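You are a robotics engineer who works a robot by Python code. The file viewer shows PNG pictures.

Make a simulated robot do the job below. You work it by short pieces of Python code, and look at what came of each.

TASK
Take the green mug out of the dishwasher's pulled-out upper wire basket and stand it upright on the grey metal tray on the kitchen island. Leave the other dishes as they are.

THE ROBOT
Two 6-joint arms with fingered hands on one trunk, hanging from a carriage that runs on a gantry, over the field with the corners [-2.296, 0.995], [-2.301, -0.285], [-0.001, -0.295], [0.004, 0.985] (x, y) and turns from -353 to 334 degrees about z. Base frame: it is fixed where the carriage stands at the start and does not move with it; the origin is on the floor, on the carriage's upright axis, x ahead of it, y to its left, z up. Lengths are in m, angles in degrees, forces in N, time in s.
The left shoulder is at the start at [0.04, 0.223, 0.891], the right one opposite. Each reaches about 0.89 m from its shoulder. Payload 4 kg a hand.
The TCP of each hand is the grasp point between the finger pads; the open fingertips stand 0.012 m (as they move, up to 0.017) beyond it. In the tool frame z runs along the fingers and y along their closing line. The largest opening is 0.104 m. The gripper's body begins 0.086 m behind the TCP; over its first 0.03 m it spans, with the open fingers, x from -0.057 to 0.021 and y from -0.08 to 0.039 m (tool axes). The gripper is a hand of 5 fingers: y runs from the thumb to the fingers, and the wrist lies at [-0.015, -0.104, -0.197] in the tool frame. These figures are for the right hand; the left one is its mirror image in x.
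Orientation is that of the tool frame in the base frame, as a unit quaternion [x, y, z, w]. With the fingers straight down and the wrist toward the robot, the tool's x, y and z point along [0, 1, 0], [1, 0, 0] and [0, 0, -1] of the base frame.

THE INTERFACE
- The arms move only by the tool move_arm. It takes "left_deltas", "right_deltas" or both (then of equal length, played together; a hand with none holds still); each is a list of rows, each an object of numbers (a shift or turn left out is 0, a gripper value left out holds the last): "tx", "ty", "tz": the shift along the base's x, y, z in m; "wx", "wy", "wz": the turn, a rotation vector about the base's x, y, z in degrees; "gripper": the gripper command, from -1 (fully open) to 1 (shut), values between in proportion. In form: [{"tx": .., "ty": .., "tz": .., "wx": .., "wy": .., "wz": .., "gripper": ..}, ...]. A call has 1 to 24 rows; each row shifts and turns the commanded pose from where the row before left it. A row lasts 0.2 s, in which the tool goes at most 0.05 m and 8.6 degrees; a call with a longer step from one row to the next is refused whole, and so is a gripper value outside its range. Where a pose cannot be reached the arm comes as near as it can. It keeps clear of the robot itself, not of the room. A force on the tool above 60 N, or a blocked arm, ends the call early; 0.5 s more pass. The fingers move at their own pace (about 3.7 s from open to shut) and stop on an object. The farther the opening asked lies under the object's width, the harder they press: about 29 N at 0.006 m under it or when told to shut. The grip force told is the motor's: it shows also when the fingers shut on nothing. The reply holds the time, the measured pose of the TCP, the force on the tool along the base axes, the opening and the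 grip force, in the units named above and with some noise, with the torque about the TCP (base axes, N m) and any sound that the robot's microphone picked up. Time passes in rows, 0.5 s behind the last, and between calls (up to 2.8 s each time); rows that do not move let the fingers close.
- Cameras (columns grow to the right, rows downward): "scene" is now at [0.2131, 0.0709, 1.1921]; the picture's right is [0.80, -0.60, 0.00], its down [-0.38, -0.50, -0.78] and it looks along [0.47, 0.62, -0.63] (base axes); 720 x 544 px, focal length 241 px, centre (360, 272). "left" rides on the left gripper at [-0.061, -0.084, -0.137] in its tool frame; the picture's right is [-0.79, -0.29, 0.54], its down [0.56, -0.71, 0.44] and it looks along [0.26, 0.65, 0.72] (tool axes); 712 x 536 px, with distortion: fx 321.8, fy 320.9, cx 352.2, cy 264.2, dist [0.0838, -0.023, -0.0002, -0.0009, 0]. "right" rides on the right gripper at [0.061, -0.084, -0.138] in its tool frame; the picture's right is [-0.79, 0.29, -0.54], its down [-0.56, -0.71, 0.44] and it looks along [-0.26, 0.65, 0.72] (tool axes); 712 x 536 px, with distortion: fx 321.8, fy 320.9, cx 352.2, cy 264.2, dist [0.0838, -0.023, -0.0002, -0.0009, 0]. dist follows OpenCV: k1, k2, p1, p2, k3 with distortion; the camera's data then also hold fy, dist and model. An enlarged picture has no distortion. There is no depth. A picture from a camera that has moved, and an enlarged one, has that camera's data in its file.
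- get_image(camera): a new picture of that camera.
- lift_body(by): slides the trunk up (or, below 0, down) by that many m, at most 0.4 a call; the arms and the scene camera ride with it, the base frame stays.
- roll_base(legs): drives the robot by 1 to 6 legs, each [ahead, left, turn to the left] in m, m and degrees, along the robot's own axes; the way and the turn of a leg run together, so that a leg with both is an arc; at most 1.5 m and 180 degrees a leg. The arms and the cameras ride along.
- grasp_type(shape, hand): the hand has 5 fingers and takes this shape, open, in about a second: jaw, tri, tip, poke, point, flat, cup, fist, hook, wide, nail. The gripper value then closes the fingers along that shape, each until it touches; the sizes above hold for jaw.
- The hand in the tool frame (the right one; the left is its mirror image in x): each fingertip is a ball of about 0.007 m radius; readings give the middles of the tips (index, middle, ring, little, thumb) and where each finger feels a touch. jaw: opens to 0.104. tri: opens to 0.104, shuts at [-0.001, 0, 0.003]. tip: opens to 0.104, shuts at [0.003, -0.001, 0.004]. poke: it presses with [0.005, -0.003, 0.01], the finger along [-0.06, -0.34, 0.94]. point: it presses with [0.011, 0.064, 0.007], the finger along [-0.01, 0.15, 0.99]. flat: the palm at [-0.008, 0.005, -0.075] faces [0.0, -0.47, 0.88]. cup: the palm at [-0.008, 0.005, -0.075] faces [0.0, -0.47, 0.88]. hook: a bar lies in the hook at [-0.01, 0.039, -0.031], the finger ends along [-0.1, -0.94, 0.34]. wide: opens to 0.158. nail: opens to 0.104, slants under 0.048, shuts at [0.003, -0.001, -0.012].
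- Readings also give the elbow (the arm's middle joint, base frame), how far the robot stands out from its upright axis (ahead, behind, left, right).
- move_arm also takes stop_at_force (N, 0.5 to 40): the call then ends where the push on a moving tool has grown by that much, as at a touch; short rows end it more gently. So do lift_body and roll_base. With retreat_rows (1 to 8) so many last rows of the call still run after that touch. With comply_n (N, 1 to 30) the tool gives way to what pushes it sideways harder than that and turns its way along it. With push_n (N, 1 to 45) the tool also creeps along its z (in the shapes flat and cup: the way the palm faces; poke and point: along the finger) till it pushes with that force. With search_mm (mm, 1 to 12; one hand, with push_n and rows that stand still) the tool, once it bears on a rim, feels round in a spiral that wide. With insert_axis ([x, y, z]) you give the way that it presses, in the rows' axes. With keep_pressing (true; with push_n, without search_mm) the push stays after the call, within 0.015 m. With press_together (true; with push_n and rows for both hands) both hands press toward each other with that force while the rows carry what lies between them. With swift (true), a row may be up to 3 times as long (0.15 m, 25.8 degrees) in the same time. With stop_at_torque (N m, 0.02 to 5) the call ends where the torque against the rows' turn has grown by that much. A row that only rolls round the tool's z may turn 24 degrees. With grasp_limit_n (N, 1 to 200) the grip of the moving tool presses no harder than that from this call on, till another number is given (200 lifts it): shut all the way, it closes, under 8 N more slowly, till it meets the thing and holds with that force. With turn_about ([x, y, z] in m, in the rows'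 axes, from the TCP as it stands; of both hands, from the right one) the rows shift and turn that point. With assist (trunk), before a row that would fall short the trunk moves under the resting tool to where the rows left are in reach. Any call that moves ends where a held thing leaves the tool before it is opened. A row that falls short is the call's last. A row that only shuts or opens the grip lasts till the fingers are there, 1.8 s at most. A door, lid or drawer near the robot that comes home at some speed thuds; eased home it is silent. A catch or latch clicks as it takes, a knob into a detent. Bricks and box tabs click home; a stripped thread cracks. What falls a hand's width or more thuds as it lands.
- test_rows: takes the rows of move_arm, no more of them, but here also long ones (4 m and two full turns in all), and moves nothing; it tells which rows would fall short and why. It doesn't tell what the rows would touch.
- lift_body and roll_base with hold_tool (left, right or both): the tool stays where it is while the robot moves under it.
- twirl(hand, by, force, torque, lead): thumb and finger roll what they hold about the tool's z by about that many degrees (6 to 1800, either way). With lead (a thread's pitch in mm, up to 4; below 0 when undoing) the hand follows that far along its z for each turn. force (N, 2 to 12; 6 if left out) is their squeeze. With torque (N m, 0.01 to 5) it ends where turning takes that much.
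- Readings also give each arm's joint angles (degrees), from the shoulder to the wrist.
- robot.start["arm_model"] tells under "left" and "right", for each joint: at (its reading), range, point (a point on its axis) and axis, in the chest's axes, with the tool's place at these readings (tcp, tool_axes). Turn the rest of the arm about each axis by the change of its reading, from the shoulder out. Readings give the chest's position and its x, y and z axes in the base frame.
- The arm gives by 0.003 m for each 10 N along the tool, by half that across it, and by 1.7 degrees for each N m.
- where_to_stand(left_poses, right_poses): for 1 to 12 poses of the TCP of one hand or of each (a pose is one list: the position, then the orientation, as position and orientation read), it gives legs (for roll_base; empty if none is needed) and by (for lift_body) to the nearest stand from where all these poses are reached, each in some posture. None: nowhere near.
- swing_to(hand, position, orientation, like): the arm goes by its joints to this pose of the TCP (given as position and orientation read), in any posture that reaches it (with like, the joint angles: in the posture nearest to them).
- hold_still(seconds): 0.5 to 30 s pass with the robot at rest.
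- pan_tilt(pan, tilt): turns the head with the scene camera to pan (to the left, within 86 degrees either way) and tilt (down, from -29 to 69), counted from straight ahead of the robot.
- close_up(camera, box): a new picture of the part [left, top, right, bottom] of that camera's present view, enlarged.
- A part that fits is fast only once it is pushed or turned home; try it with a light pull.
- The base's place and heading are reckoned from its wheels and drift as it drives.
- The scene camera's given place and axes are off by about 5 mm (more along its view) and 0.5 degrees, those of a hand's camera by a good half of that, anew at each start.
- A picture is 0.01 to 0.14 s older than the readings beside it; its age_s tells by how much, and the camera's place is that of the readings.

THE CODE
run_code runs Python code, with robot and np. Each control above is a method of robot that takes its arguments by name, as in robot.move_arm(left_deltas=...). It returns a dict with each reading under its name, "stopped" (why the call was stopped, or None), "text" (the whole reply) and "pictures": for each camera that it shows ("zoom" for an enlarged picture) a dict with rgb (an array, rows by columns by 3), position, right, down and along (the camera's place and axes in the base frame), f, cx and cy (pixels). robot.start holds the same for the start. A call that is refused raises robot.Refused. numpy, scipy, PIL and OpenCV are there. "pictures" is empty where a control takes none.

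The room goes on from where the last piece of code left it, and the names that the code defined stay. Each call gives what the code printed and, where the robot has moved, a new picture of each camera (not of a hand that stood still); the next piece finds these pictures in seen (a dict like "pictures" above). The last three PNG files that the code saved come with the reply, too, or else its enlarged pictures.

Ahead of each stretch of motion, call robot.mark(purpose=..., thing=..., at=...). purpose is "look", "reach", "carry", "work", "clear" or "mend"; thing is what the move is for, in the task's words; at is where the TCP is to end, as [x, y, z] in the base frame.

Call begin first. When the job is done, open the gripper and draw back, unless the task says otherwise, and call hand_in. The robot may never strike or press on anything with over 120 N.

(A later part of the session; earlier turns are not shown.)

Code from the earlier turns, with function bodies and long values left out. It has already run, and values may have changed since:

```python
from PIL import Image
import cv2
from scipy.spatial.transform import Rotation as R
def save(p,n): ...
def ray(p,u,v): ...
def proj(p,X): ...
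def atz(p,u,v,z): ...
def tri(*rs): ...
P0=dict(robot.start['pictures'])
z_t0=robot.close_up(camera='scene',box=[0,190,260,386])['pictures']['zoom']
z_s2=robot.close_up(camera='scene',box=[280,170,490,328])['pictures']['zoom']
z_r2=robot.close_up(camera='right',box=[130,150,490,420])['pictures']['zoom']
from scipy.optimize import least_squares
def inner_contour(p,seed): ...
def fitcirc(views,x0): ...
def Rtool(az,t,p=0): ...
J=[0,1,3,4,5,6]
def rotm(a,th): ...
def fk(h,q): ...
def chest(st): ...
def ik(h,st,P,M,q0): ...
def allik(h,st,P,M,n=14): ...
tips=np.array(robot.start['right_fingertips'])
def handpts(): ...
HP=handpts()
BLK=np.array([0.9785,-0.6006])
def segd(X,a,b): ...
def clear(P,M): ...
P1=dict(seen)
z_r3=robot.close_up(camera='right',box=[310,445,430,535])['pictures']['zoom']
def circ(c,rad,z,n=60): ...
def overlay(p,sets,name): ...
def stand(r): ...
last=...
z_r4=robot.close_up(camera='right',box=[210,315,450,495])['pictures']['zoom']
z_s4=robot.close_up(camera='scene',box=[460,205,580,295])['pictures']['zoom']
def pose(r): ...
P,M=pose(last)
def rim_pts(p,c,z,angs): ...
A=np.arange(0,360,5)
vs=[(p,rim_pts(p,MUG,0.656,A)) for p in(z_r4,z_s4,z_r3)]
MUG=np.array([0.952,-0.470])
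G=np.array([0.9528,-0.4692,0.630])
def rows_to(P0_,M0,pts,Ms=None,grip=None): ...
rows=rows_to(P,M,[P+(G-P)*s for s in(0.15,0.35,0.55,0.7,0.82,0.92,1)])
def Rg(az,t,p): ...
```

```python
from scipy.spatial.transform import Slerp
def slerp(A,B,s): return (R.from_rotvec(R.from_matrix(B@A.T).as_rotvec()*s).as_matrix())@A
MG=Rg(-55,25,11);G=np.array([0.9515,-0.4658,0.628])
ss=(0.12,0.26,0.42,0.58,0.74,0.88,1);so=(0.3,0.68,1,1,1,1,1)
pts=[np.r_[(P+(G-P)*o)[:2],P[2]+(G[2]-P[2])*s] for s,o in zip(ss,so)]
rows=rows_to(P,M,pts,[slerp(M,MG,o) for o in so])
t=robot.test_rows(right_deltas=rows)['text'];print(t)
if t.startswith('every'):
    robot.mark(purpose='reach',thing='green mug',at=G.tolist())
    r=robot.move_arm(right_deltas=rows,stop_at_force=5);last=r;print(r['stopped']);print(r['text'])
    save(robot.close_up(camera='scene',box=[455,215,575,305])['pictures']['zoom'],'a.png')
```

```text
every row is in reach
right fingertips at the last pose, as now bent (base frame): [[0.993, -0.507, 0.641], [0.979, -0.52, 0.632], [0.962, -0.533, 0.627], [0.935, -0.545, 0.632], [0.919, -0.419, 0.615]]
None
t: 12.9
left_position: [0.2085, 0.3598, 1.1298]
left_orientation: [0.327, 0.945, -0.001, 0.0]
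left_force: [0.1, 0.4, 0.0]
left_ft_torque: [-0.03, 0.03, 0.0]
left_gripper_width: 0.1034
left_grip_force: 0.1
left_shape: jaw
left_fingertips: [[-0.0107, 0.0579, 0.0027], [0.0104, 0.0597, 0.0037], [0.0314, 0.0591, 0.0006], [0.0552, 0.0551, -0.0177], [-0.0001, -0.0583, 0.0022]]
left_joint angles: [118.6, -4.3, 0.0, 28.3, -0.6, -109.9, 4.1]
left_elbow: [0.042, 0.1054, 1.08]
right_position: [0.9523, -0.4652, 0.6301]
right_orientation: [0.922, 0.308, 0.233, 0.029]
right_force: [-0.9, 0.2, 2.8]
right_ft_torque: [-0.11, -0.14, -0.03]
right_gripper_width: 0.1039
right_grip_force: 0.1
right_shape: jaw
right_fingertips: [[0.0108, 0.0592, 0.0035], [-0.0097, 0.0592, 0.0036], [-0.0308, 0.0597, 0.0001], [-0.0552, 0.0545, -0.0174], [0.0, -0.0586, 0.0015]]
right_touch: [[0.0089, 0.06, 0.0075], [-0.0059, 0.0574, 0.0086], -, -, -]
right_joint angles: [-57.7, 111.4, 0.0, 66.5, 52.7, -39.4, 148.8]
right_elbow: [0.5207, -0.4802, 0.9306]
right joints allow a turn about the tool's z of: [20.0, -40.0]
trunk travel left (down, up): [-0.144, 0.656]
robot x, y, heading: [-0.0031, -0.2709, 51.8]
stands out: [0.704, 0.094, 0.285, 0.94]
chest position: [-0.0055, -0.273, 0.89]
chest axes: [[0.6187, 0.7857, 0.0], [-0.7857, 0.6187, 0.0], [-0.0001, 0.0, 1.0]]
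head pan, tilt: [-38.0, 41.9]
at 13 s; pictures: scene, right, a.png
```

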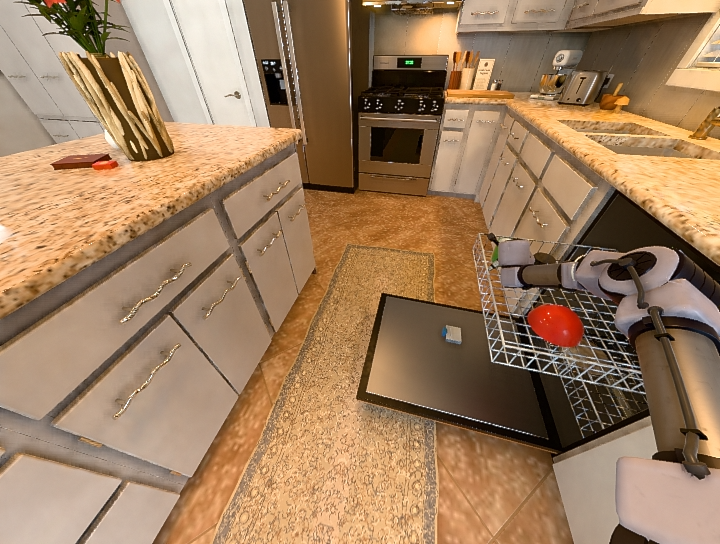

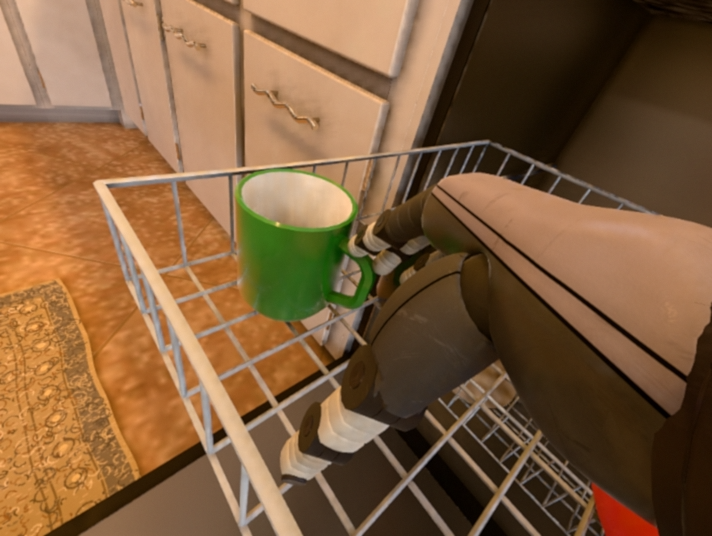

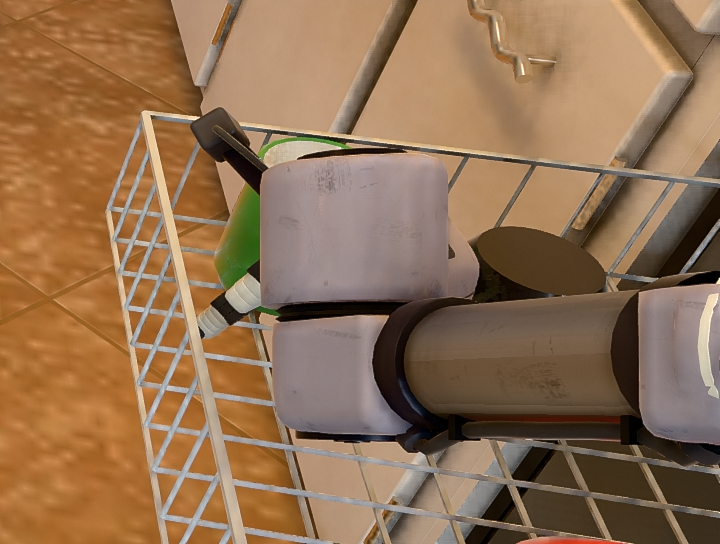

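```python
P2=dict(seen)
z_r5=robot.close_up(camera='right',box=[200,150,440,330])['pictures']['zoom']
z_s5=robot.close_up(camera='scene',box=[455,215,575,305])['pictures']['zoom']
print('guess',atz(P2['right'],297,199,0.656))
c0=atz(P2['right'],297,199,0.656)[:2]
v5=rim_pts(z_r5,c0,0.656,A)
for z in(0.652,0.656,0.66):
    X=np.array([atz(z_r5,*uv,z) for uv in v5[::3]])
    s=least_squares(lambda x:np.linalg.norm(X[:,:2]-x[:2],axis=1)-x[2],[*c0,0.037],loss='soft_l1',f_scale=0.0005);print(z,s.x,s.fun.std())
    if z==0.656: c1=s.x[:2]
rail=np.linspace([0.5838,-0.4003,0.6413],[1.1116,-0.401,0.6425],80)
P,M=pose(last);T=np.array(last['right_fingertips'])@M.T+P
sets=[circ(c1,0.041,0.656),circ(c1,0.033,0.564),circ(BLK,0.033,0.655),rail,T]
overlay(z_r5,sets,'a.png');overlay(z_s5,sets,'b.png');overlay(robot.get_image(camera='right')['pictures']['right'],sets,'c.png')
```

```text
guess [ 1.0387 -0.4884  0.656 ]
0.652 [ 1.0465 -0.496   0.037 ] 0.00046942454367258327
0.656 [ 1.0406 -0.4916  0.0357] 0.0004520233437038942
0.66 [ 1.0347 -0.4871  0.0343] 0.0004346214869935311
at 13 s; pictures: a.png, b.png, c.png
```

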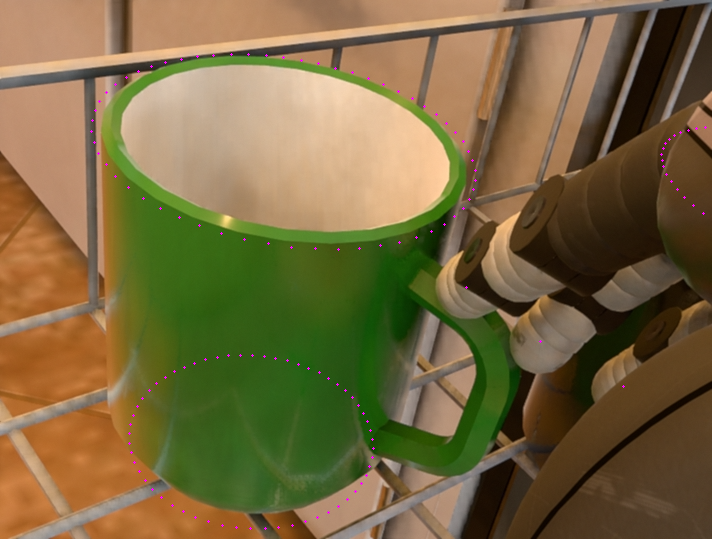

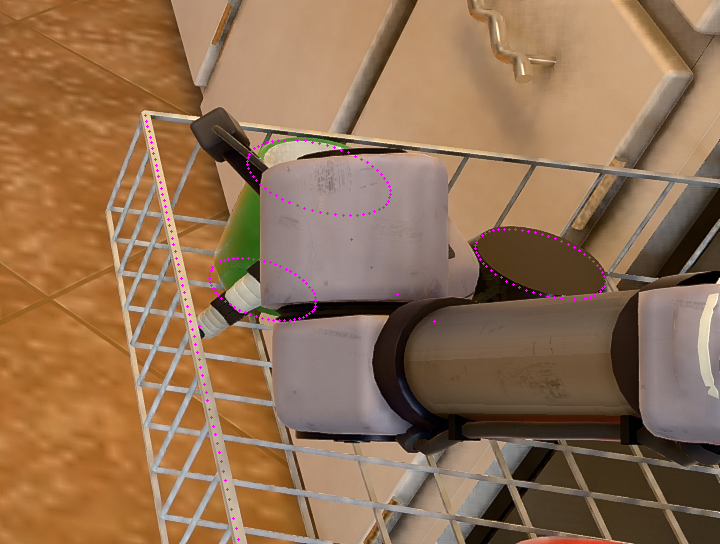

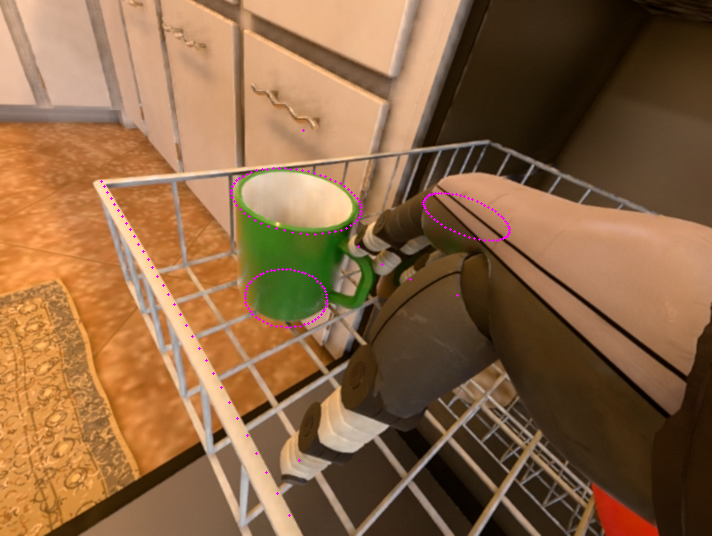

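```python
def chain(ch,rs,n=5):
    ch=[np.array(c,float) for c in ch]
    return [[*(a+(b-a)*s),ra+(rb-ra)*s] for a,b,ra,rb in zip(ch[:-1],ch[1:],rs[:-1],rs[1:]) for s in np.linspace(0,1,n)]
fr=(.007,.008,.0095,.011)
HP=np.array(chain([tips[0],[.011,.063,-.012],[.011,.059,-.036],[.011,.031,-.072]],fr)+chain([tips[1],[-.01,.065,-.012],[-.01,.061,-.036],[-.01,.031,-.072]],fr)
 +chain([tips[2],[-.031,.064,-.015],[-.030,.059,-.039],[-.029,.029,-.073]],fr)+chain([tips[3],[-.054,.057,-.033],[-.051,.05,-.053],[-.047,.022,-.077]],fr)
 +chain([tips[4],[0.001,-.0515,-.02],[.003,-.043,-.05],[.003,-.03,-.09]],(.008,.009,.011,.018)))
PALM=np.array([p for x in(-.044,-.025,-.008,.008) for p in chain([[x,.025,-.078],[x*0.8-.003,-.04,-.112]],(.013,.017))]+chain([[-.015,-.05,-.125],[-.015,-.104,-.197]],(.04,.065)))
im=np.ascontiguousarray(P2['right']['rgb']).copy()
X=HP[:,:3]@M.T+P
for (u,v),x,rr in zip(proj(P2['right'],X),X,HP[:,3]):
    cv2.circle(im,(int(u),int(v)),int(321*rr/((x-P2['right']['position'])@P2['right']['along'])),(0,255,255),1)
Image.fromarray(im).save('a.png')
MUG=np.array([1.0445,-0.494]);HA=np.radians(203);RIM=0.655
def clear2(Pq,Mq):
    H=np.vstack([HP,PALM]);X=H[:,:3]@Mq.T+Pq;r=H[:,3]
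    dr=np.linalg.norm(X[:,:2]-BLK,axis=1)-0.029;dz=X[:,2]-0.643
    db=np.hypot(np.maximum(dr,0),np.maximum(dz,0))-0.012-r
    dl=np.minimum(segd(X,[0.58,-0.4003,0.641],[1.112,-0.401,0.642]),segd(X,[1.112,-0.401,0.642],[1.112,-0.9,0.642]))-0.003-r
    h=np.array([np.cos(HA),np.sin(HA)]);f=lambda a,z:[*(MUG+a*h),z]
    dh=np.minimum(segd(X,f(.041,.635),f(.064,.624)),segd(X,f(.064,.624),f(.064,.588)))-0.006-r
    dm=np.hypot(np.linalg.norm(X[:,:2]-MUG,axis=1)-0.039,np.maximum(X[:,2]-RIM+.001,0))-0.002-r
    return np.array([db.min(),dl.min(),dh.min(),dm[:60].min(),dm[60:75].min(),dm[75:].min()])
res=[]
for az in range(-90,100,10):
  B=Rtool(az,0)
  for t in range(-60,61,10):
    for p in(5,12,19,26):
      Mq=Rg(az,t,p);w=Mq@[-.015,-.104,-.197]
      if w[:2]@[-0.982,0.19]<0.17: continue
      Tt=tips@Mq.T
      z=RIM-0.014-max(Tt[0,2],Tt[1,2]);best=None
      xo=-(0.5*Tt[4]+0.25*Tt[0]+0.25*Tt[1])@B[:,0]
      for yo in np.arange(-.008,.009,.002):
        Pq=np.r_[MUG,z]+xo*B[:,0]+yo*B[:,1];c=clear2(Pq,Mq)
        if best is None or c.min()>best[0].min(): best=(c,Pq)
      W=best[1]+w;reach=np.hypot(W[0]+0.002,W[1]+0.29)-0.2266
      if best[0].min()>0.0015 and reach<0.665: res.append((az,t,p,best[0],best[1],W,reach))
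for a in res: print(a[:3],(a[3]*1000).round().astype(int),a[4],a[5].round(3),round(a[6],3))
print('max reach',max(np.linalg.norm(fk('right',[0,0,0,e,0,0,0])[2][5]-[.04,-.223,0]) for e in range(2,40)),[ (e,round(np.linalg.norm(fk('right',[0,0,0,e,60,0,0])[2][5]-[.04,-.223,0]),3)) for e in range(2,70,8)])
```

```text
(-90, 50, 5) [ 3 16 11  5  9 22] [ 1.0424 -0.49    0.6297] [ 0.882 -0.376  0.735] 0.661
(-50, 30, 12) [ 2 13 30 10  3 25] [ 1.0446 -0.4965  0.6265] [ 0.872 -0.464  0.764] 0.665
(-40, 20, 19) [18  9 29  5  5 24] [ 1.0438 -0.4949  0.6217] [ 0.871 -0.456  0.758] 0.662
(-40, 30, 19) [ 4 10 24  4  5 20] [ 1.0435 -0.4952  0.6198] [ 0.856 -0.483  0.74 ] 0.653
(-30, 20, 19) [23  6 22  5  5 24] [ 1.0439 -0.495   0.6217] [ 0.867 -0.487  0.758] 0.665
(-30, 30, 19) [ 7  6 16  4  5 20] [ 1.0437 -0.4953  0.6198] [ 0.857 -0.516  0.74 ] 0.662
(-20, 0, 26) [48  4 25  2  3 30] [ 1.0444 -0.4943  0.6183] [ 0.87  -0.447  0.75 ] 0.66
(-10, -20, 26) [64  2 21  2  3 20] [ 1.0446 -0.4935  0.6151] [ 0.88  -0.41   0.741] 0.663
(-10, -10, 26) [61  3 21  2  3 26] [ 1.0445 -0.4939  0.6167] [ 0.871 -0.444  0.748] 0.66
(-10, 0, 26) [47  4 17  2  3 30] [ 1.0444 -0.4943  0.6183] [ 0.865 -0.478  0.75 ] 0.66
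(0, -20, 26) [59  3 12  2  3 20] [ 1.0445 -0.4935  0.6151] [ 0.868 -0.44   0.741] 0.656
(0, -10, 26) [55  4 12  2  3 26] [ 1.0445 -0.4939  0.6167] [ 0.865 -0.474  0.748] 0.66
(10, -50, 19) [49  2  3  5  5 15] [ 1.0442 -0.4923  0.6169] [ 0.879 -0.378  0.714] 0.658
(10, -40, 19) [49  4  2  3  7 16] [ 1.0423 -0.493   0.6184] [ 0.874 -0.406  0.736] 0.657
(10, -30, 19) [48  3  2  4  7 20] [ 1.0424 -0.4934  0.6201] [ 0.874 -0.436  0.755] 0.661
(10, -20, 26) [50  3  4  2  3 20] [ 1.0444 -0.4935  0.6151] [ 0.861 -0.472  0.741] 0.655
(50, -50, 5) [12 18  2  2 13 22] [ 1.0381 -0.499   0.6307] [ 0.856 -0.497  0.759] 0.656
(70, -60, 5) [14 19  5  4 11 22] [ 1.0406 -0.499   0.6293] [ 0.849 -0.55   0.731] 0.663
max reach 0.6587141198819259 [(2, np.float64(0.658)), (10, np.float64(0.664)), (18, np.float64(0.666)), (26, np.float64(0.666)), (34, np.float64(0.662)), (42, np.float64(0.654)), (50, np.float64(0.644)), (58, np.float64(0.631)), (66, np.float64(0.614))]
at 13 s; pictures: a.png
```

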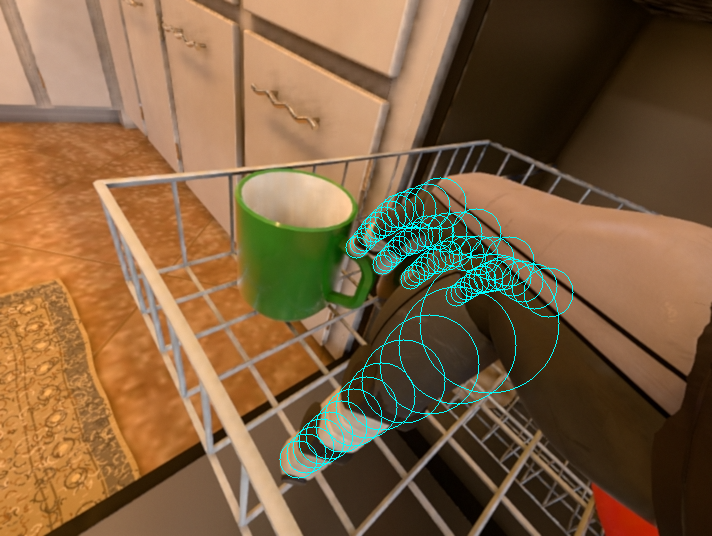

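```python
def grasp(az,t,p,depth=0.014,back=0.0):
    B=Rtool(az,0);Mq=Rg(az,t,p);Tt=tips@Mq.T
    z=RIM-depth-max(Tt[0,2],Tt[1,2]);best=None
    xo=-(0.5*Tt[4]+0.25*Tt[0]+0.25*Tt[1])@B[:,0]-back
    for yo in np.arange(-.008,.009,.001):
        Pq=np.r_[MUG,z]+xo*B[:,0]+yo*B[:,1];c=clear2(Pq,Mq)
        if best is None or c.min()>best[0].min(): best=(c,Pq)
    return best[1],Mq,best[0]
qn=last['right_joint angles']
for g in[(-40,26,20),(-38,26,22),(-40,28,22),(-42,28,22),(-45,32,20),(-50,36,18),(-55,40,18),(-60,45,18),(-70,50,18)]:
    Pq,Mq,c=grasp(*g);print(g,Pq,(c*1000).round(),(Pq+Mq@[-.015,-.104,-.197]).round(3))
    for cz in(0.89,0.83,0.78):
        out=[]
        for hd in(52,56,60,63,66,69):
            q,e,pts=ik('right',(-0.003,-0.29,hd,cz),Pq,Mq,qn)
            out.append(f"{hd}:{q[J].round().astype(int).tolist()}" if e<3e-4 else f"{hd}:x{e*1000:.0f}")
        print('    ',cz,*out)
```

```text
(-40, 26, 20) [ 1.0444 -0.4957  0.6196] [10. 10. 25.  4.  4. 20.] [ 0.861 -0.472  0.744]
     0.89 52:x56 56:x45 60:x35 63:x29 66:x23 69:x9
     0.83 52:x28 56:x18 60:x10 63:x4 66:x0 69:[-43, 87, 33, 55, -18, 109]
     0.78 52:x11 56:x3 60:[-59, 104, 38, 69, -18, 114] 63:[-45, 97, 39, 61, -22, 108] 66:x0 69:[66, 75, 2, 3, -26, 51]
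(-38, 26, 22) [ 1.0444 -0.4957  0.6178] [ 9.  9. 24.  3.  4. 19.] [ 0.857 -0.476  0.737]
     0.89 52:x57 56:x46 60:x36 63:x30 66:x25 69:x8
     0.83 52:x29 56:x19 60:x10 63:x5 66:x1 69:x1
     0.78 52:x11 56:x2 60:[-56, 102, 39, 57, -16, 121] 63:[-41, 95, 40, 51, -21, 111] 66:x3 69:x3
(-40, 28, 22) [ 1.0451 -0.4964  0.6174] [ 6. 10. 23.  4.  3. 18.] [ 0.855 -0.475  0.733]
     0.89 52:x58 56:x47 60:x37 63:x31 66:x26 69:x8
     0.83 52:x29 56:x19 60:x10 63:x5 66:x1 69:x1
     0.78 52:x11 56:x2 60:[-56, 102, 40, 53, -16, 127] 63:[-41, 94, 40, 48, -21, 115] 66:x4 69:x4
(-42, 28, 22) [ 1.045  -0.4964  0.6174] [ 5. 11. 24.  4.  3. 18.] [ 0.856 -0.469  0.733]
     0.89 52:x58 56:x47 60:x37 63:x30 66:x25 69:x8
     0.83 52:x29 56:x19 60:x10 63:x5 66:x0 69:x1
     0.78 52:x11 56:x2 60:[-57, 102, 40, 54, -19, 128] 63:[-42, 95, 40, 48, -23, 118] 66:x3 69:x4
(-45, 32, 20) [ 1.042  -0.4937  0.6185] [-0. 15. 28.  1.  7. 18.] [ 0.852 -0.469  0.732]
     0.89 52:x54 56:x43 60:x33 63:x27 66:x21 69:x4
     0.83 52:x26 56:x15 60:x6 63:x1 66:[-52, 91, 38, 39, -17, 139] 69:x5
     0.78 52:x7 56:[-64, 109, 41, 55, -17, 138] 60:[-51, 100, 43, 48, -21, 131] 63:[-30, 91, 43, 41, -27, 117] 66:x7 69:x8
(-50, 36, 18) [ 1.038  -0.489   0.6197] [-5. 21. 29. -3. 13. 18.] [ 0.847 -0.46   0.731]
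     0.89 52:x51 56:x39 60:x29 63:x22 66:x17 69:[1, 70, 22, 16, -21, 111]
     0.83 52:x22 56:x11 60:x2 63:[-58, 96, 42, 38, -20, 153] 66:x2 69:x10
     0.78 52:x3 56:[-59, 108, 45, 50, -22, 145] 60:[-45, 98, 46, 43, -26, 136] 63:x1 66:x11 69:x18
(-55, 40, 18) [ 1.0384 -0.4885  0.6189] [-8. 24. 24. -3. 13. 16.] [ 0.843 -0.451  0.721]
     0.89 52:x54 56:x42 60:x32 63:x25 66:x19 69:[0, 69, 23, 7, -23, 126]
     0.83 52:x23 56:x12 60:x3 63:[-60, 96, 43, 33, -23, 163] 66:x1 69:x9
     0.78 52:x3 56:[-60, 108, 46, 44, -25, 156] 60:[-46, 98, 48, 38, -29, 147] 63:x1 66:x12 69:x20
(-60, 45, 18) [ 1.0388 -0.4881  0.6181] [-10.  11.  19.  -4.  13.  15.] [ 0.84  -0.443  0.708]
     0.89 52:x60 56:x49 60:x39 63:x33 66:[17, 65, 16, -15, -22, 133] 69:[0, 68, 21, -4, -23, 140]
     0.83 52:x28 56:x17 60:x9 63:x3 66:[-43, 87, 43, 22, -30, 160] 69:x8
     0.78 52:x5 56:[-61, 108, 47, 38, -28, 168] 60:[-48, 98, 48, 32, -32, 159] 63:x0 66:x12 69:x21
(-70, 50, 18) [ 1.0415 -0.4919  0.6173] [-12. -11.  14.   1.   8.  15.] [ 0.845 -0.42   0.695]
     0.89 52:x73 56:x62 60:x52 63:x45 66:x5 69:x4
     0.83 52:x41 56:x30 60:x22 63:x16 66:x9 69:[-23, 78, 38, 12, -39, 155]
     0.78 52:x16 56:x7 60:x1 63:[-49, 96, 47, 32, -40, 167] 66:x2 69:x12
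at 13 s; pictures: none, as the robot has not moved
```

```python
G2,MG2,c=grasp(-40,26.5,20.5);print(G2,c)
seed=[-50,100,0,40,60,-22,110]
for cz in(0.76,0.775,0.79):
  for hd in(58,60,61,62,63,64):
    out=[]
    for dx in(-0.03,-0.02,-0.008,0,0.004,0.008,0.012):
        q,e,pts=ik('right',(-0.003,-0.288,hd,cz),G2+[dx,0,0],MG2,seed)
        out.append(f"{dx}:{q[[0,1,3]].round().astype(int).tolist()}" if e<2e-4 else f"{dx}:x{e*1000:.1f}")
    print(cz,hd,*out)
q,e,pts=ik('right',(-0.003,-0.288,61,0.77),G2,MG2,seed);print(q,pts)
z_l=robot.close_up(camera='left',box=[130,330,402,535])['pictures']['zoom'];save(z_l,'a.png')
print('tray near corner approx',tri(ray(z_t0,345,392),ray(P1['left'],362,488)))
print('red thing',tri(ray(P0['scene'],353,167),ray(P1['left'],355,58),ray(P1['scene'],105,164)))
print('island corner',tri(ray(P0['scene'],536,163),ray(P1['scene'],300,130),ray(P1['right'],455,96)))
```

```text
[ 1.0444 -0.4957  0.6191] [0.0087 0.0097 0.0246 0.0039 0.0043 0.0199]
0.76 58 -0.03:[-14, 89, 54] -0.02:[-32, 97, 51] -0.008:[-47, 103, 44] 0:[-58, 107, 39] 0.004:[-64, 110, 35] 0.008:x2.6 0.012:x6.2
0.76 60 -0.03:x7.9 -0.02:[-10, 87, 50] -0.008:[-38, 98, 45] 0:[-51, 103, 40] 0.004:[-57, 105, 37] 0.008:[-66, 108, 31] 0.012:x3.6
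0.76 61 -0.03:x12.1 -0.02:x3.7 -0.008:[-31, 95, 45] 0:[-46, 100, 40] 0.004:[-53, 103, 37] 0.008:[-62, 106, 33] 0.012:x2.5
0.76 62 -0.03:x16.1 -0.02:x7.6 -0.008:[-21, 91, 44] 0:[-41, 98, 40] 0.004:[-49, 101, 37] 0.008:[-58, 104, 33] 0.012:x1.6
0.76 63 -0.03:x19.7 -0.02:x11.2 -0.008:x0.9 0:[-34, 95, 40] 0.004:[-44, 98, 37] 0.008:[-54, 102, 34] 0.012:x0.8
0.76 64 -0.03:x22.9 -0.02:x14.4 -0.008:x4.1 0:[-24, 91, 39] 0.004:[-38, 96, 37] 0.008:[-50, 99, 34] 0.012:x0.3
0.775 58 -0.03:[-21, 91, 54] -0.02:[-37, 98, 50] -0.008:[-52, 104, 44] 0:[-62, 108, 38] 0.004:x1.3 0.008:x5.0 0.012:x8.7
0.775 60 -0.03:x7.0 -0.02:[-19, 89, 50] -0.008:[-43, 99, 44] 0:[-56, 103, 39] 0.004:[-62, 106, 36] 0.008:x2.0 0.012:x5.6
0.775 61 -0.03:x11.4 -0.02:x2.8 -0.008:[-37, 96, 44] 0:[-52, 101, 39] 0.004:[-59, 103, 36] 0.008:x0.7 0.012:x4.3
0.775 62 -0.03:x15.5 -0.02:x6.8 -0.008:[-29, 92, 44] 0:[-47, 98, 40] 0.004:[-55, 101, 37] 0.008:[-65, 104, 32] 0.012:x3.2
0.775 63 -0.03:x19.2 -0.02:x10.5 -0.008:[-5, 84, 42] 0:[-41, 96, 39] 0.004:[-51, 99, 37] 0.008:[-61, 102, 33] 0.012:x2.2
0.775 64 -0.03:x22.5 -0.02:x13.9 -0.008:x3.4 0:[-33, 93, 39] 0.004:[-45, 96, 37] 0.008:[-57, 100, 33] 0.012:x1.4
0.79 58 -0.03:[-28, 92, 54] -0.02:[-43, 99, 49] -0.008:[-57, 104, 43] 0:x0.9 0.004:x4.7 0.008:x8.4 0.012:x12.1
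0.79 60 -0.03:x5.5 -0.02:[-28, 91, 49] -0.008:[-50, 100, 43] 0:[-62, 104, 38] 0.004:x1.3 0.008:x5.0 0.012:x8.7
0.79 61 -0.03:x10.0 -0.02:x1.3 -0.008:[-44, 97, 43] 0:[-58, 102, 38] 0.004:[-66, 104, 35] 0.008:x3.5 0.012:x7.2
0.79 62 -0.03:x14.2 -0.02:x5.4 -0.008:[-38, 94, 43] 0:[-54, 99, 39] 0.004:[-62, 102, 36] 0.008:x2.1 0.012:x5.8
0.79 63 -0.03:x18.0 -0.02:x9.2 -0.008:[-26, 89, 43] 0:[-49, 97, 39] 0.004:[-59, 100, 36] 0.008:x0.9 0.012:x4.6
0.79 64 -0.03:x21.4 -0.02:x12.6 -0.008:x2.0 0:[-43, 94, 39] 0.004:[-54, 98, 36] 0.008:[-66, 101, 32] 0.012:x3.5
[-49.8107 100.7306   0.      39.6662  62.4114 -20.2126 111.4789] [[ 0.1496 -0.3269  0.77  ]
 [ 0.2114 -0.3611  0.77  ]
 [ 0.3072 -0.3974  0.7824]
 [ 0.5403 -0.4651  0.7882]
 [ 0.6414 -0.4762  0.7693]
 [ 0.8587 -0.4723  0.7415]
 [ 0.9055 -0.4861  0.7163]]
tray near corner approx (array([0.0823, 0.4188, 0.9301]), [0.0009645262515240355, 0.000964526251524096])
red thing (array([0.7519, 0.8321, 0.9368]), [0.0006653314291189383, 0.001172609693203109, 0.0017831780952173835])
island corner (array([1.4182, 0.4785, 0.9162]), [0.005031974631165579, 0.0028253818632707874, 0.003694351132106703])
at 13 s; pictures: a.png
```

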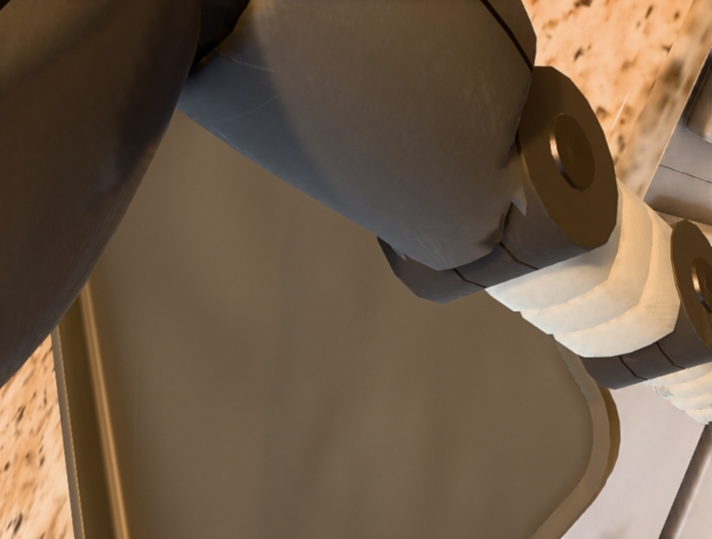

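```python
ST2=(-0.003,-0.288,60.5,0.76)
def virt(Pq,Mq,stA,stB):
    cA,CA=chest(stA);cB,CB=chest(stB);return CB@CA.T@(Pq-cA)+cB,CB@CA.T@Mq
st=stand(last);P,M=pose(last)
c_,C_=chest(st);print('model err',C_@fk('right',last['right_joint angles'])[0]+c_-P)
for dx in(-0.025,-0.015,-0.008,0,0.005,0.01,0.015):
    Pv,Mv=virt(G2+[dx,0,0],MG2,ST2,st)
    U=P+[0,0,0.08]
    rows=rows_to(P,M,[P+[0,0,.04],U]+[U+(Pv-U)*s for s in np.linspace(0,1,9)[1:]],[M,M]+[slerp(M,Mv,s) for s in np.linspace(0,1,9)[1:]])
    print(dx,robot.test_rows(right_deltas=rows)['text'].split('\n')[0])
for x in(1.0,1.01,1.015,1.02,1.025,1.03):
    Pv=np.array([x,-0.492,0.745])
    rows=rows_to(P,M,[P+[0,0,.04],U]+[U+(Pv-U)*s for s in np.linspace(0,1,9)[1:]],[M,M]+[slerp(M,MG2,s) for s in np.linspace(0,1,9)[1:]])
    print(x,ik('right',st,Pv,MG2,qn)[0].round(),robot.test_rows(right_deltas=rows)['text'].split('\n')[0])
```

```text
model err [-0.0017 -0.0022 -0.0025]
-0.025 right hand would fall short: row 7, 8, 9, 10 (row 7: the arm can't take that pose from this posture; short by 0.013 m and 1.0 degrees; another posture of the arm reaches the last pose; with assist the robot looks for a place from which the rows are in reach)
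-0.015 every row is in reach
-0.008 every row is in reach
0 every row is in reach
0.005 every row is in reach
0.01 every row is in reach
0.015 right hand would fall short: row 10 (row 10: joint 1 at its end (1 is at the shoulder); short by 0.011 m and 1.0 degrees; no clear posture reaches the last pose from here; with assist the robot looks for a place from which the rows are in reach)
1.0 [-41. 105.   0.  57.  44. -29. 125.] every row is in reach
1.01 [-48. 108.   0.  53.  49. -24. 126.] every row is in reach
1.015 [-52. 110.   0.  50.  52. -22. 126.] every row is in reach
1.02 [-55. 111.   0.  48.  56. -20. 126.] every row is in reach
1.025 [-59. 113.   0.  45.  61. -18. 124.] every row is in reach
1.03 [-63. 115.   0.  42.  68. -17. 121.] every row is in reach
at 13 s; pictures: scene
```

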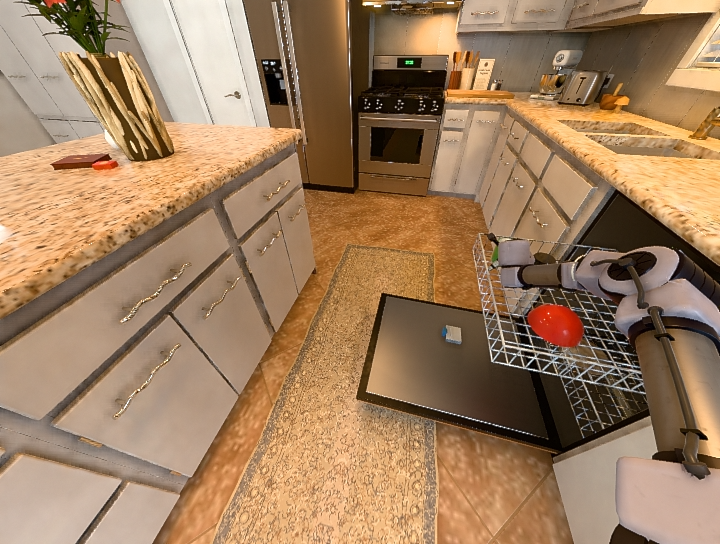

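```python
E=np.array([1.03,-0.493,0.749])
pts=[P+[-0.003,0,0.012],P+[-0.005,0,0.036],P+[-0.002,0,0.064],np.array([0.964,-0.470,0.720]),np.array([0.985,-0.478,0.737]),np.array([1.007,-0.485,0.746]),np.array([1.022,-0.490,0.749]),E]
Ms=[slerp(M,MG2,s) for s in(0,0,0.1,0.35,0.6,0.82,0.95,1)]
print([ (clear2(a,b)*1000).round().tolist() for a,b in zip([P]+pts,[M]+Ms)])
rows=rows_to(P,M,pts,Ms)
t=robot.test_rows(right_deltas=rows)['text'];print(t)
def show(r):
    print('stopped',r['stopped'])
    for l in r['text'].split('\n'):
        if not l.startswith('left_') or l.startswith(('left_pos','left_force','left_touch')): print(l)
if t.startswith('every'):
    robot.mark(purpose='mend',thing='green mug',at=E.tolist())
    r=robot.move_arm(right_deltas=rows);last=r;show(r)
```

```text
[[18.0, 12.0, -1.0, 4.0, 96.0, 72.0], [21.0, 9.0, 11.0, 7.0, 99.0, 82.0], [29.0, 10.0, 33.0, 22.0, 101.0, 101.0], [47.0, 32.0, 57.0, 46.0, 102.0, 123.0], [68.0, 56.0, 81.0, 66.0, 98.0, 138.0], [83.0, 74.0, 98.0, 81.0, 88.0, 143.0], [95.0, 85.0, 103.0, 90.0, 78.0, 144.0], [101.0, 90.0, 97.0, 95.0, 72.0, 143.0], [103.0, 92.0, 94.0, 96.0, 68.0, 142.0]]
every row is in reach
right fingertips at the last pose, as now bent (base frame): [[1.078, -0.521, 0.77], [1.069, -0.538, 0.76], [1.057, -0.555, 0.755], [1.034, -0.574, 0.758], [0.987, -0.459, 0.725]]
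stopped None
t: 15.0
left_position: [0.2085, 0.3597, 1.1297]
left_force: [-0.2, -0.4, -0.3]
right_position: [1.028, -0.4942, 0.7483]
right_orientation: [0.85, 0.443, 0.279, 0.059]
right_force: [0.8, 1.2, -0.2]
right_ft_torque: [0.0, 0.01, -0.01]
right_gripper_width: 0.1039
right_grip_force: 0.1
right_shape: jaw
right_fingertips: [[0.0108, 0.0592, 0.0035], [-0.0097, 0.0592, 0.0036], [-0.0308, 0.0597, 0.0001], [-0.0552, 0.0545, -0.0174], [0.0, -0.0586, 0.0015]]
right_joint angles: [-60.9, 113.7, 0.0, 42.9, 66.3, -16.9, 120.8]
right_elbow: [0.5263, -0.4684, 0.9326]
right joints allow a turn about the tool's z of: [10.0, -10.0]
trunk travel left (down, up): [-0.144, 0.656]
robot x, y, heading: [-0.003, -0.2709, 51.8]
stands out: [0.704, 0.094, 0.285, 1.02]
chest position: [-0.0055, -0.273, 0.8899]
chest axes: [[0.6186, 0.7857, 0.0], [-0.7857, 0.6186, 0.0], [0.0, 0.0001, 1.0]]
head pan, tilt: [-38.0, 41.9]
at 15 s; pictures: scene, right
```

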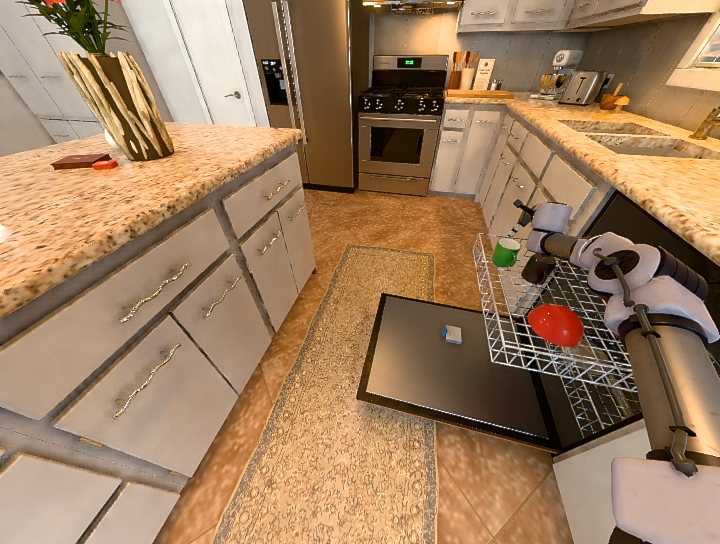

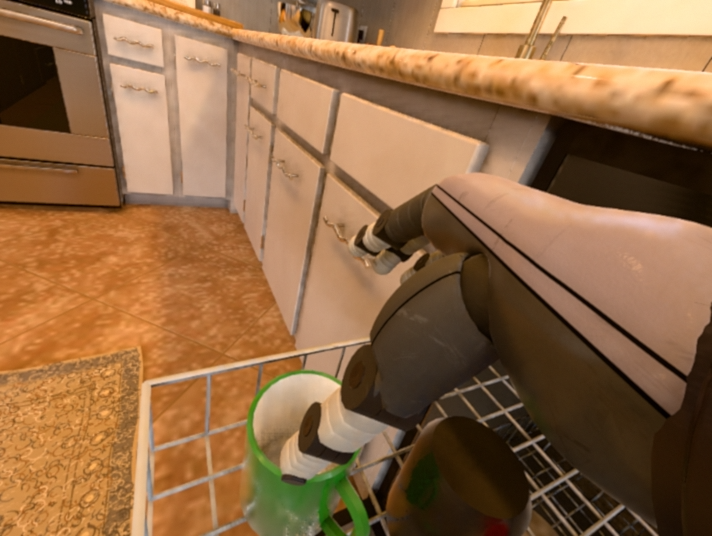

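```python
z_r6=robot.close_up(camera='right',box=[190,355,430,535])['pictures']['zoom']
z_s6=robot.close_up(camera='scene',box=[455,205,575,295])['pictures']['zoom']
vs=[(p,rim_pts(p,MUG,0.656,A)) for p in(z_r6,z_s6,z_r5)]
print([len(v[1])//3 for v in vs])
for sel in([0,1],[0,2],[0,1,2]): print(sel,fitcirc([vs[i] for i in sel],[*MUG,0.656,0.0375]))
def fitz(p,v,z):
    X=np.array([atz(p,*uv,z) for uv in v[::3]])
    s=least_squares(lambda x:np.linalg.norm(X[:,:2]-x[:2],axis=1)-x[2],[*X[:,:2].mean(0),0.037],loss='soft_l1',f_scale=0.0005);return s.x,round(s.fun.std(),4)
for z in(0.652,0.655,0.658): print(z,fitz(*vs[0],z),fitz(*vs[1],z))
P,M=pose(last);T=np.array(last['right_fingertips'])@M.T+P
sets=[circ(MUG,0.041,0.655),circ(MUG,0.031,0.564),circ(BLK,0.033,0.655),rail,np.linspace([1.112,-0.401,0.642],[1.112,-0.7,0.642],60),T]
overlay(z_r6,sets,'a.png');overlay(z_s6,sets,'b.png');overlay(seen['right'],sets,'c.png')
```

```text
[58, 72, 72]
[0, 1] (array([ 1.041 , -0.4958,  0.6586,  0.0367]), np.float64(0.0009929996086095554))
[0, 2] (array([ 1.0458, -0.4964,  0.6522,  0.0369]), np.float64(0.0012030328784136584))
[0, 1, 2] (array([ 1.045 , -0.4963,  0.6537,  0.0366]), np.float64(0.0025711443077392902))
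0.652 (array([ 1.0452, -0.4976,  0.0373]), np.float64(0.0013)) (array([ 1.0517, -0.5007,  0.0374]), np.float64(0.0006))
0.655 (array([ 1.0435, -0.4965,  0.0368]), np.float64(0.0013)) (array([ 1.0468, -0.4985,  0.0372]), np.float64(0.0006))
0.658 (array([ 1.0417, -0.4953,  0.0362]), np.float64(0.0013)) (array([ 1.0419, -0.4964,  0.037 ]), np.float64(0.0006))
at 15 s; pictures: a.png, b.png, c.png
```

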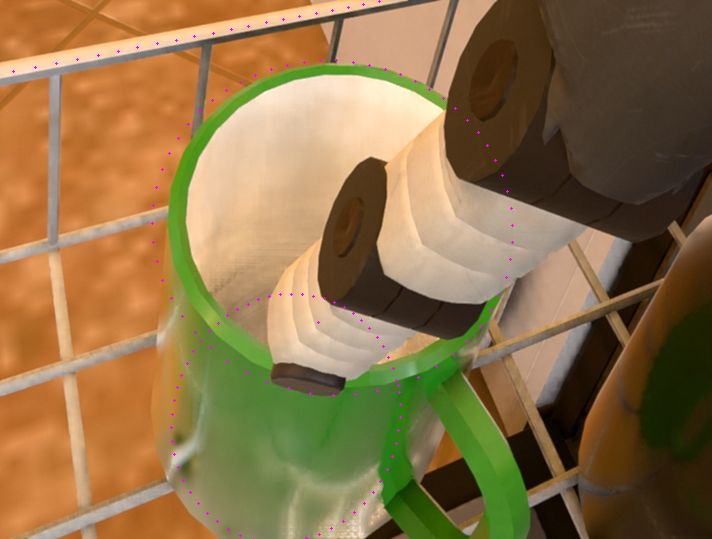

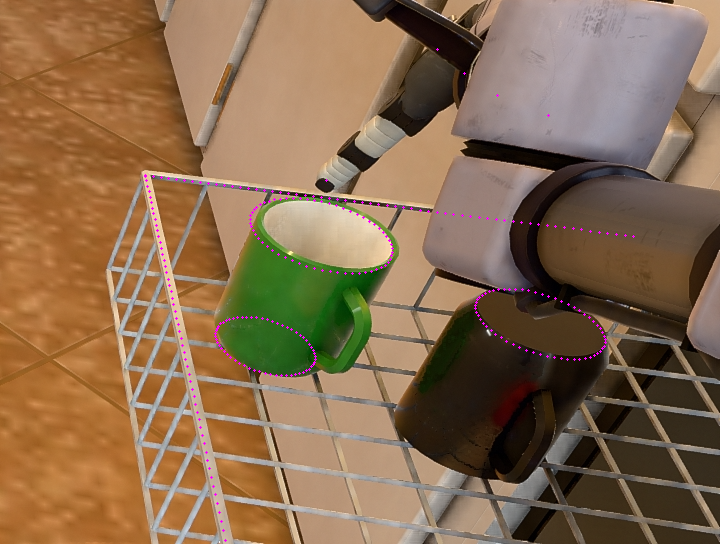

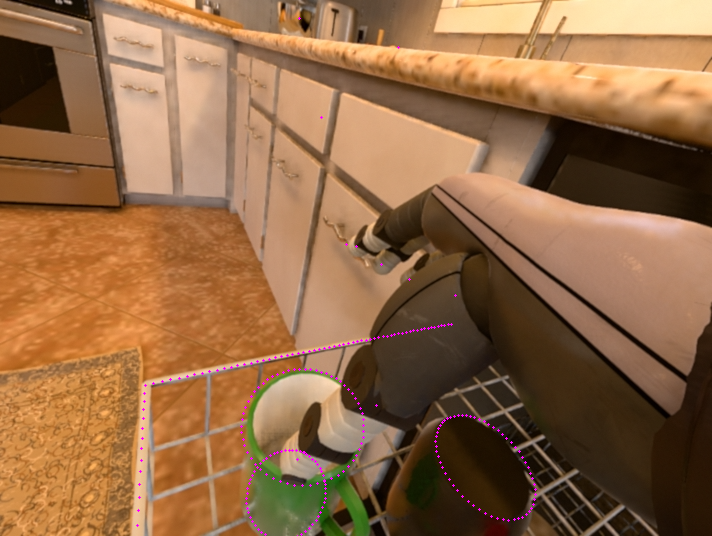

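```python
MUG=np.array([1.0435,-0.4965]);RIM=0.656
robot.mark(purpose='mend',thing='green mug',at=P.tolist())
r=robot.roll_base(legs=[[-0.0119,-0.0092,8.2]],hold_tool='right');last=r;show(r)
z_r7=robot.close_up(camera='right',box=[190,355,430,535])['pictures']['zoom']
z_s7=robot.close_up(camera='scene',box=[490,220,610,310])['pictures']['zoom']
vs=[(p,rim_pts(p,MUG,0.656,A)) for p in(z_r7,z_s7)]
print(fitcirc(vs,[*MUG,0.656,0.0375]),fitz(*vs[0],0.655))
P,M=pose(last);T=np.array(last['right_fingertips'])@M.T+P
sets=[circ(MUG,0.040,0.656),circ(BLK,0.033,0.655),rail,np.linspace([1.112,-0.401,0.642],[1.112,-0.7,0.642],60),T]
overlay(z_r7,sets,'a.png');overlay(z_s7,sets,'b.png')
```

```text
stopped None
t: 17.1
left_position: [0.1172, 0.3678, 1.1305]
left_force: [0.6, 0.1, 0.1]
right_position: [1.028, -0.4965, 0.7481]
right_orientation: [0.849, 0.445, 0.278, 0.06]
right_force: [-0.5, -0.3, -0.4]
right_ft_torque: [-0.01, -0.04, 0.0]
right_gripper_width: 0.1039
right_grip_force: 0.2
right_shape: jaw
right_fingertips: [[0.0108, 0.0592, 0.0035], [-0.0097, 0.0592, 0.0036], [-0.0308, 0.0597, 0.0001], [-0.0552, 0.0545, -0.0174], [0.0, -0.0586, 0.0015]]
right_joint angles: [-26.2, 93.5, 0.0, 47.9, 46.0, -31.0, 104.9]
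right_elbow: [0.5243, -0.502, 0.896]
trunk travel left (down, up): [-0.144, 0.656]
robot x, y, heading: [-0.0041, -0.2868, 59.8]
stands out: [0.704, 0.094, 0.286, 1.065]
chest position: [-0.0035, -0.2864, 0.8906]
chest axes: [[0.5009, 0.8655, 0.0001], [-0.8655, 0.5009, 0.0002], [0.0001, -0.0002, 1.0]]
head pan, tilt: [-38.0, 41.9]
(array([ 1.0398, -0.4945,  0.6603,  0.0367]), np.float64(0.001194863740620241)) (array([ 1.0438, -0.4948,  0.0367]), np.float64(0.0013))
at 17 s; pictures: scene, left, a.png, b.png
```

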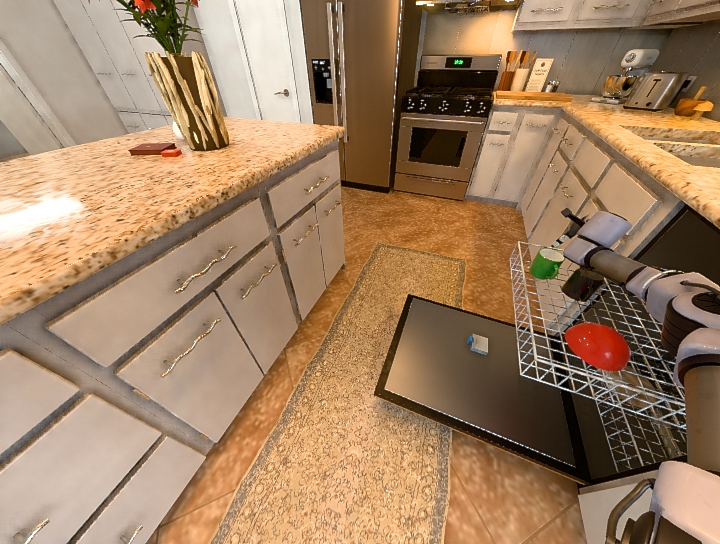

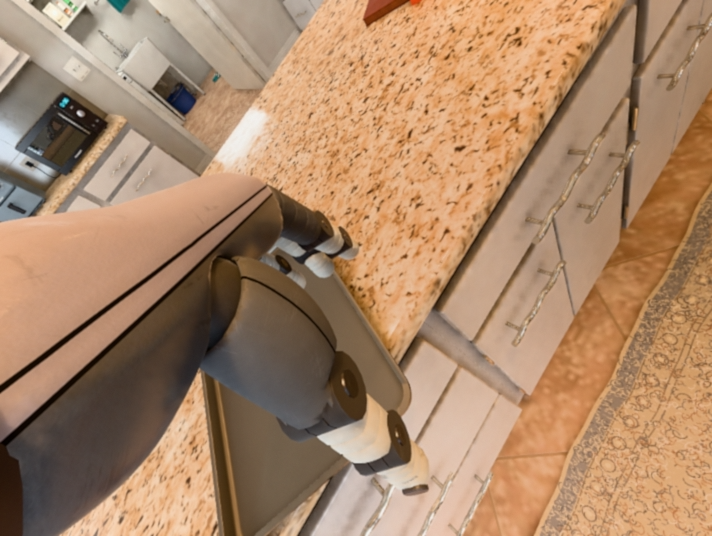

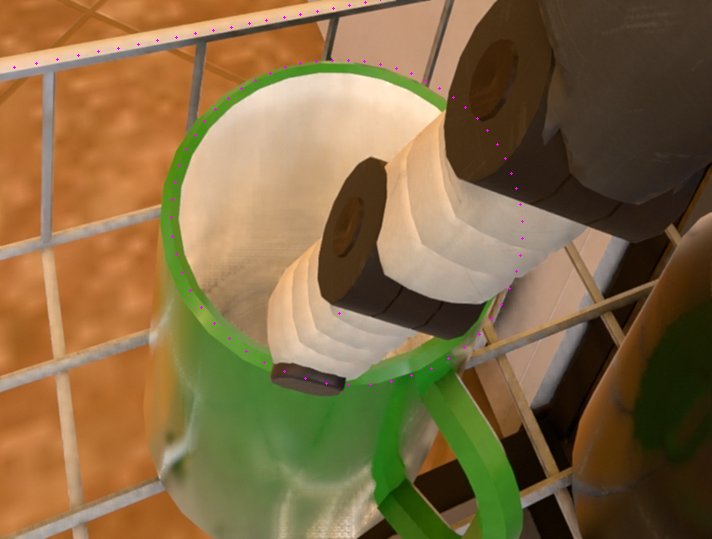

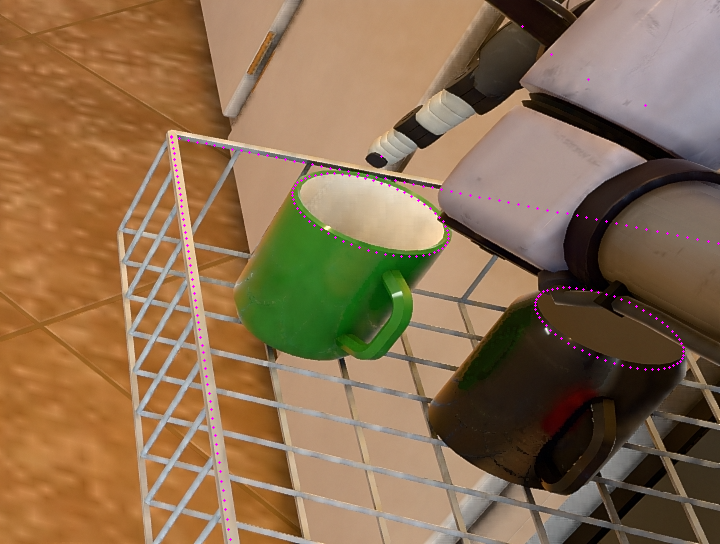

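```python
P3=dict(seen)
MUG=np.array([1.0432,-0.495]);G2=np.array([1.043,-0.4962,0.620])
E=np.array([G2[0],G2[1],P[2]])
rows=rows_to(P,M,[P+(E-P)*0.5,E],[slerp(M,MG2,.5),MG2])
t=robot.test_rows(right_deltas=rows)['text'];print(t)
print([(clear2(G2+[0,0,d],MG2)*1000).round().tolist() for d in(0.06,0.04,0.02,0.01,0)])
st=stand(last);q,e,pts=ik('right',(*st[:3],st[3]-0.128),G2,MG2,last['right_joint angles'])
q2=q.copy();q2[4]+=180;c_,C_=chest((*st[:3],st[3]-0.128));fe=(C_@fk('right',q2)[2][5]+c_+pts[5])/2
bowl=tri(ray(z_s2,370,315),ray(z_r2,323,332))[0]
print(q,'forearm',pts[4],fe,'bowl centre',bowl,'gap',segd(bowl[None],pts[4],fe))
if t.startswith('every') and fe[2]>0.67 and segd(bowl[None],pts[4],fe)[0]>0.115:
    robot.mark(purpose='reach',thing='green mug',at=G2.tolist())
    r=robot.move_arm(right_deltas=rows);last=r;P,M=pose(r);print(P,r['stopped'],r['right_joint angles'])
    z=robot.close_up(camera='right',box=[190,355,430,535])['pictures']['zoom']
    c=fitz(z,rim_pts(z,MUG,0.656,A),0.655);print(c)
    if np.linalg.norm(P[:2]-G2[:2])<0.003 and np.linalg.norm(c[0][:2]-MUG)<0.003:
        r=robot.lift_body(by=float(G2[2]-P[2]),stop_at_force=4);last=r;show(r)
```

```text
every row is in reach
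right fingertips at the last pose, as now bent (base frame): [[1.092, -0.522, 0.77], [1.083, -0.539, 0.761], [1.071, -0.556, 0.756], [1.048, -0.575, 0.759], [1.002, -0.46, 0.726]]
[[46.0, 49.0, 42.0, 35.0, 5.0, 74.0], [34.0, 33.0, 35.0, 19.0, 5.0, 56.0], [23.0, 19.0, 29.0, 8.0, 5.0, 37.0], [16.0, 13.0, 27.0, 6.0, 5.0, 28.0], [8.0, 11.0, 25.0, 4.0, 5.0, 20.0]]
[-50.0616 102.4065   0.      40.0948  64.2213 -20.5013 110.4531] forearm [ 0.6398 -0.4764  0.769 ] [ 0.8324 -0.4569  0.6874] bowl centre [ 0.7401 -0.5957  0.5797] gap [0.1905]
[ 1.0442 -0.4957  0.7482] None [-52.1, 103.2, 0.0, 39.4, 66.6, -19.9, 110.3]
(array([ 1.045 , -0.4951,  0.0363]), np.float64(0.0002))
stopped None
t: 26.5
left_position: [0.1173, 0.3678, 1.0017]
left_force: [0.1, 0.2, -1.0]
right_position: [1.0447, -0.4975, 0.6216]
right_orientation: [0.851, 0.44, 0.278, 0.064]
right_force: [-0.1, 0.0, 3.1]
right_ft_torque: [-0.08, -0.11, 0.0]
right_gripper_width: 0.1022
right_grip_force: 0.0
right_shape: jaw
right_fingertips: [[0.0108, 0.0592, 0.0035], [-0.0097, 0.0592, 0.0036], [-0.0308, 0.0597, 0.0001], [-0.0552, 0.0545, -0.0174], [0.0, -0.0586, 0.0015]]
right_touch: [[0.0087, 0.0479, -0.0123], -, -, -, -]
right_joint angles: [-52.5, 103.3, 0.0, 39.3, 66.3, -19.8, 110.9]
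right_elbow: [0.5389, -0.4619, 0.7875]
trunk travel left (down, up): [-0.016, 0.784]
robot x, y, heading: [-0.004, -0.2868, 59.8]
stands out: [0.704, 0.094, 0.285, 1.079]
chest position: [-0.0041, -0.288, 0.764]
chest axes: [[0.5008, 0.8655, 0.0001], [-0.8655, 0.5008, -0.0004], [-0.0004, 0.0002, 1.0]]
head pan, tilt: [-38.0, 41.9]
at 27 s; pictures: scene, right, left, 060_zoom.png
```

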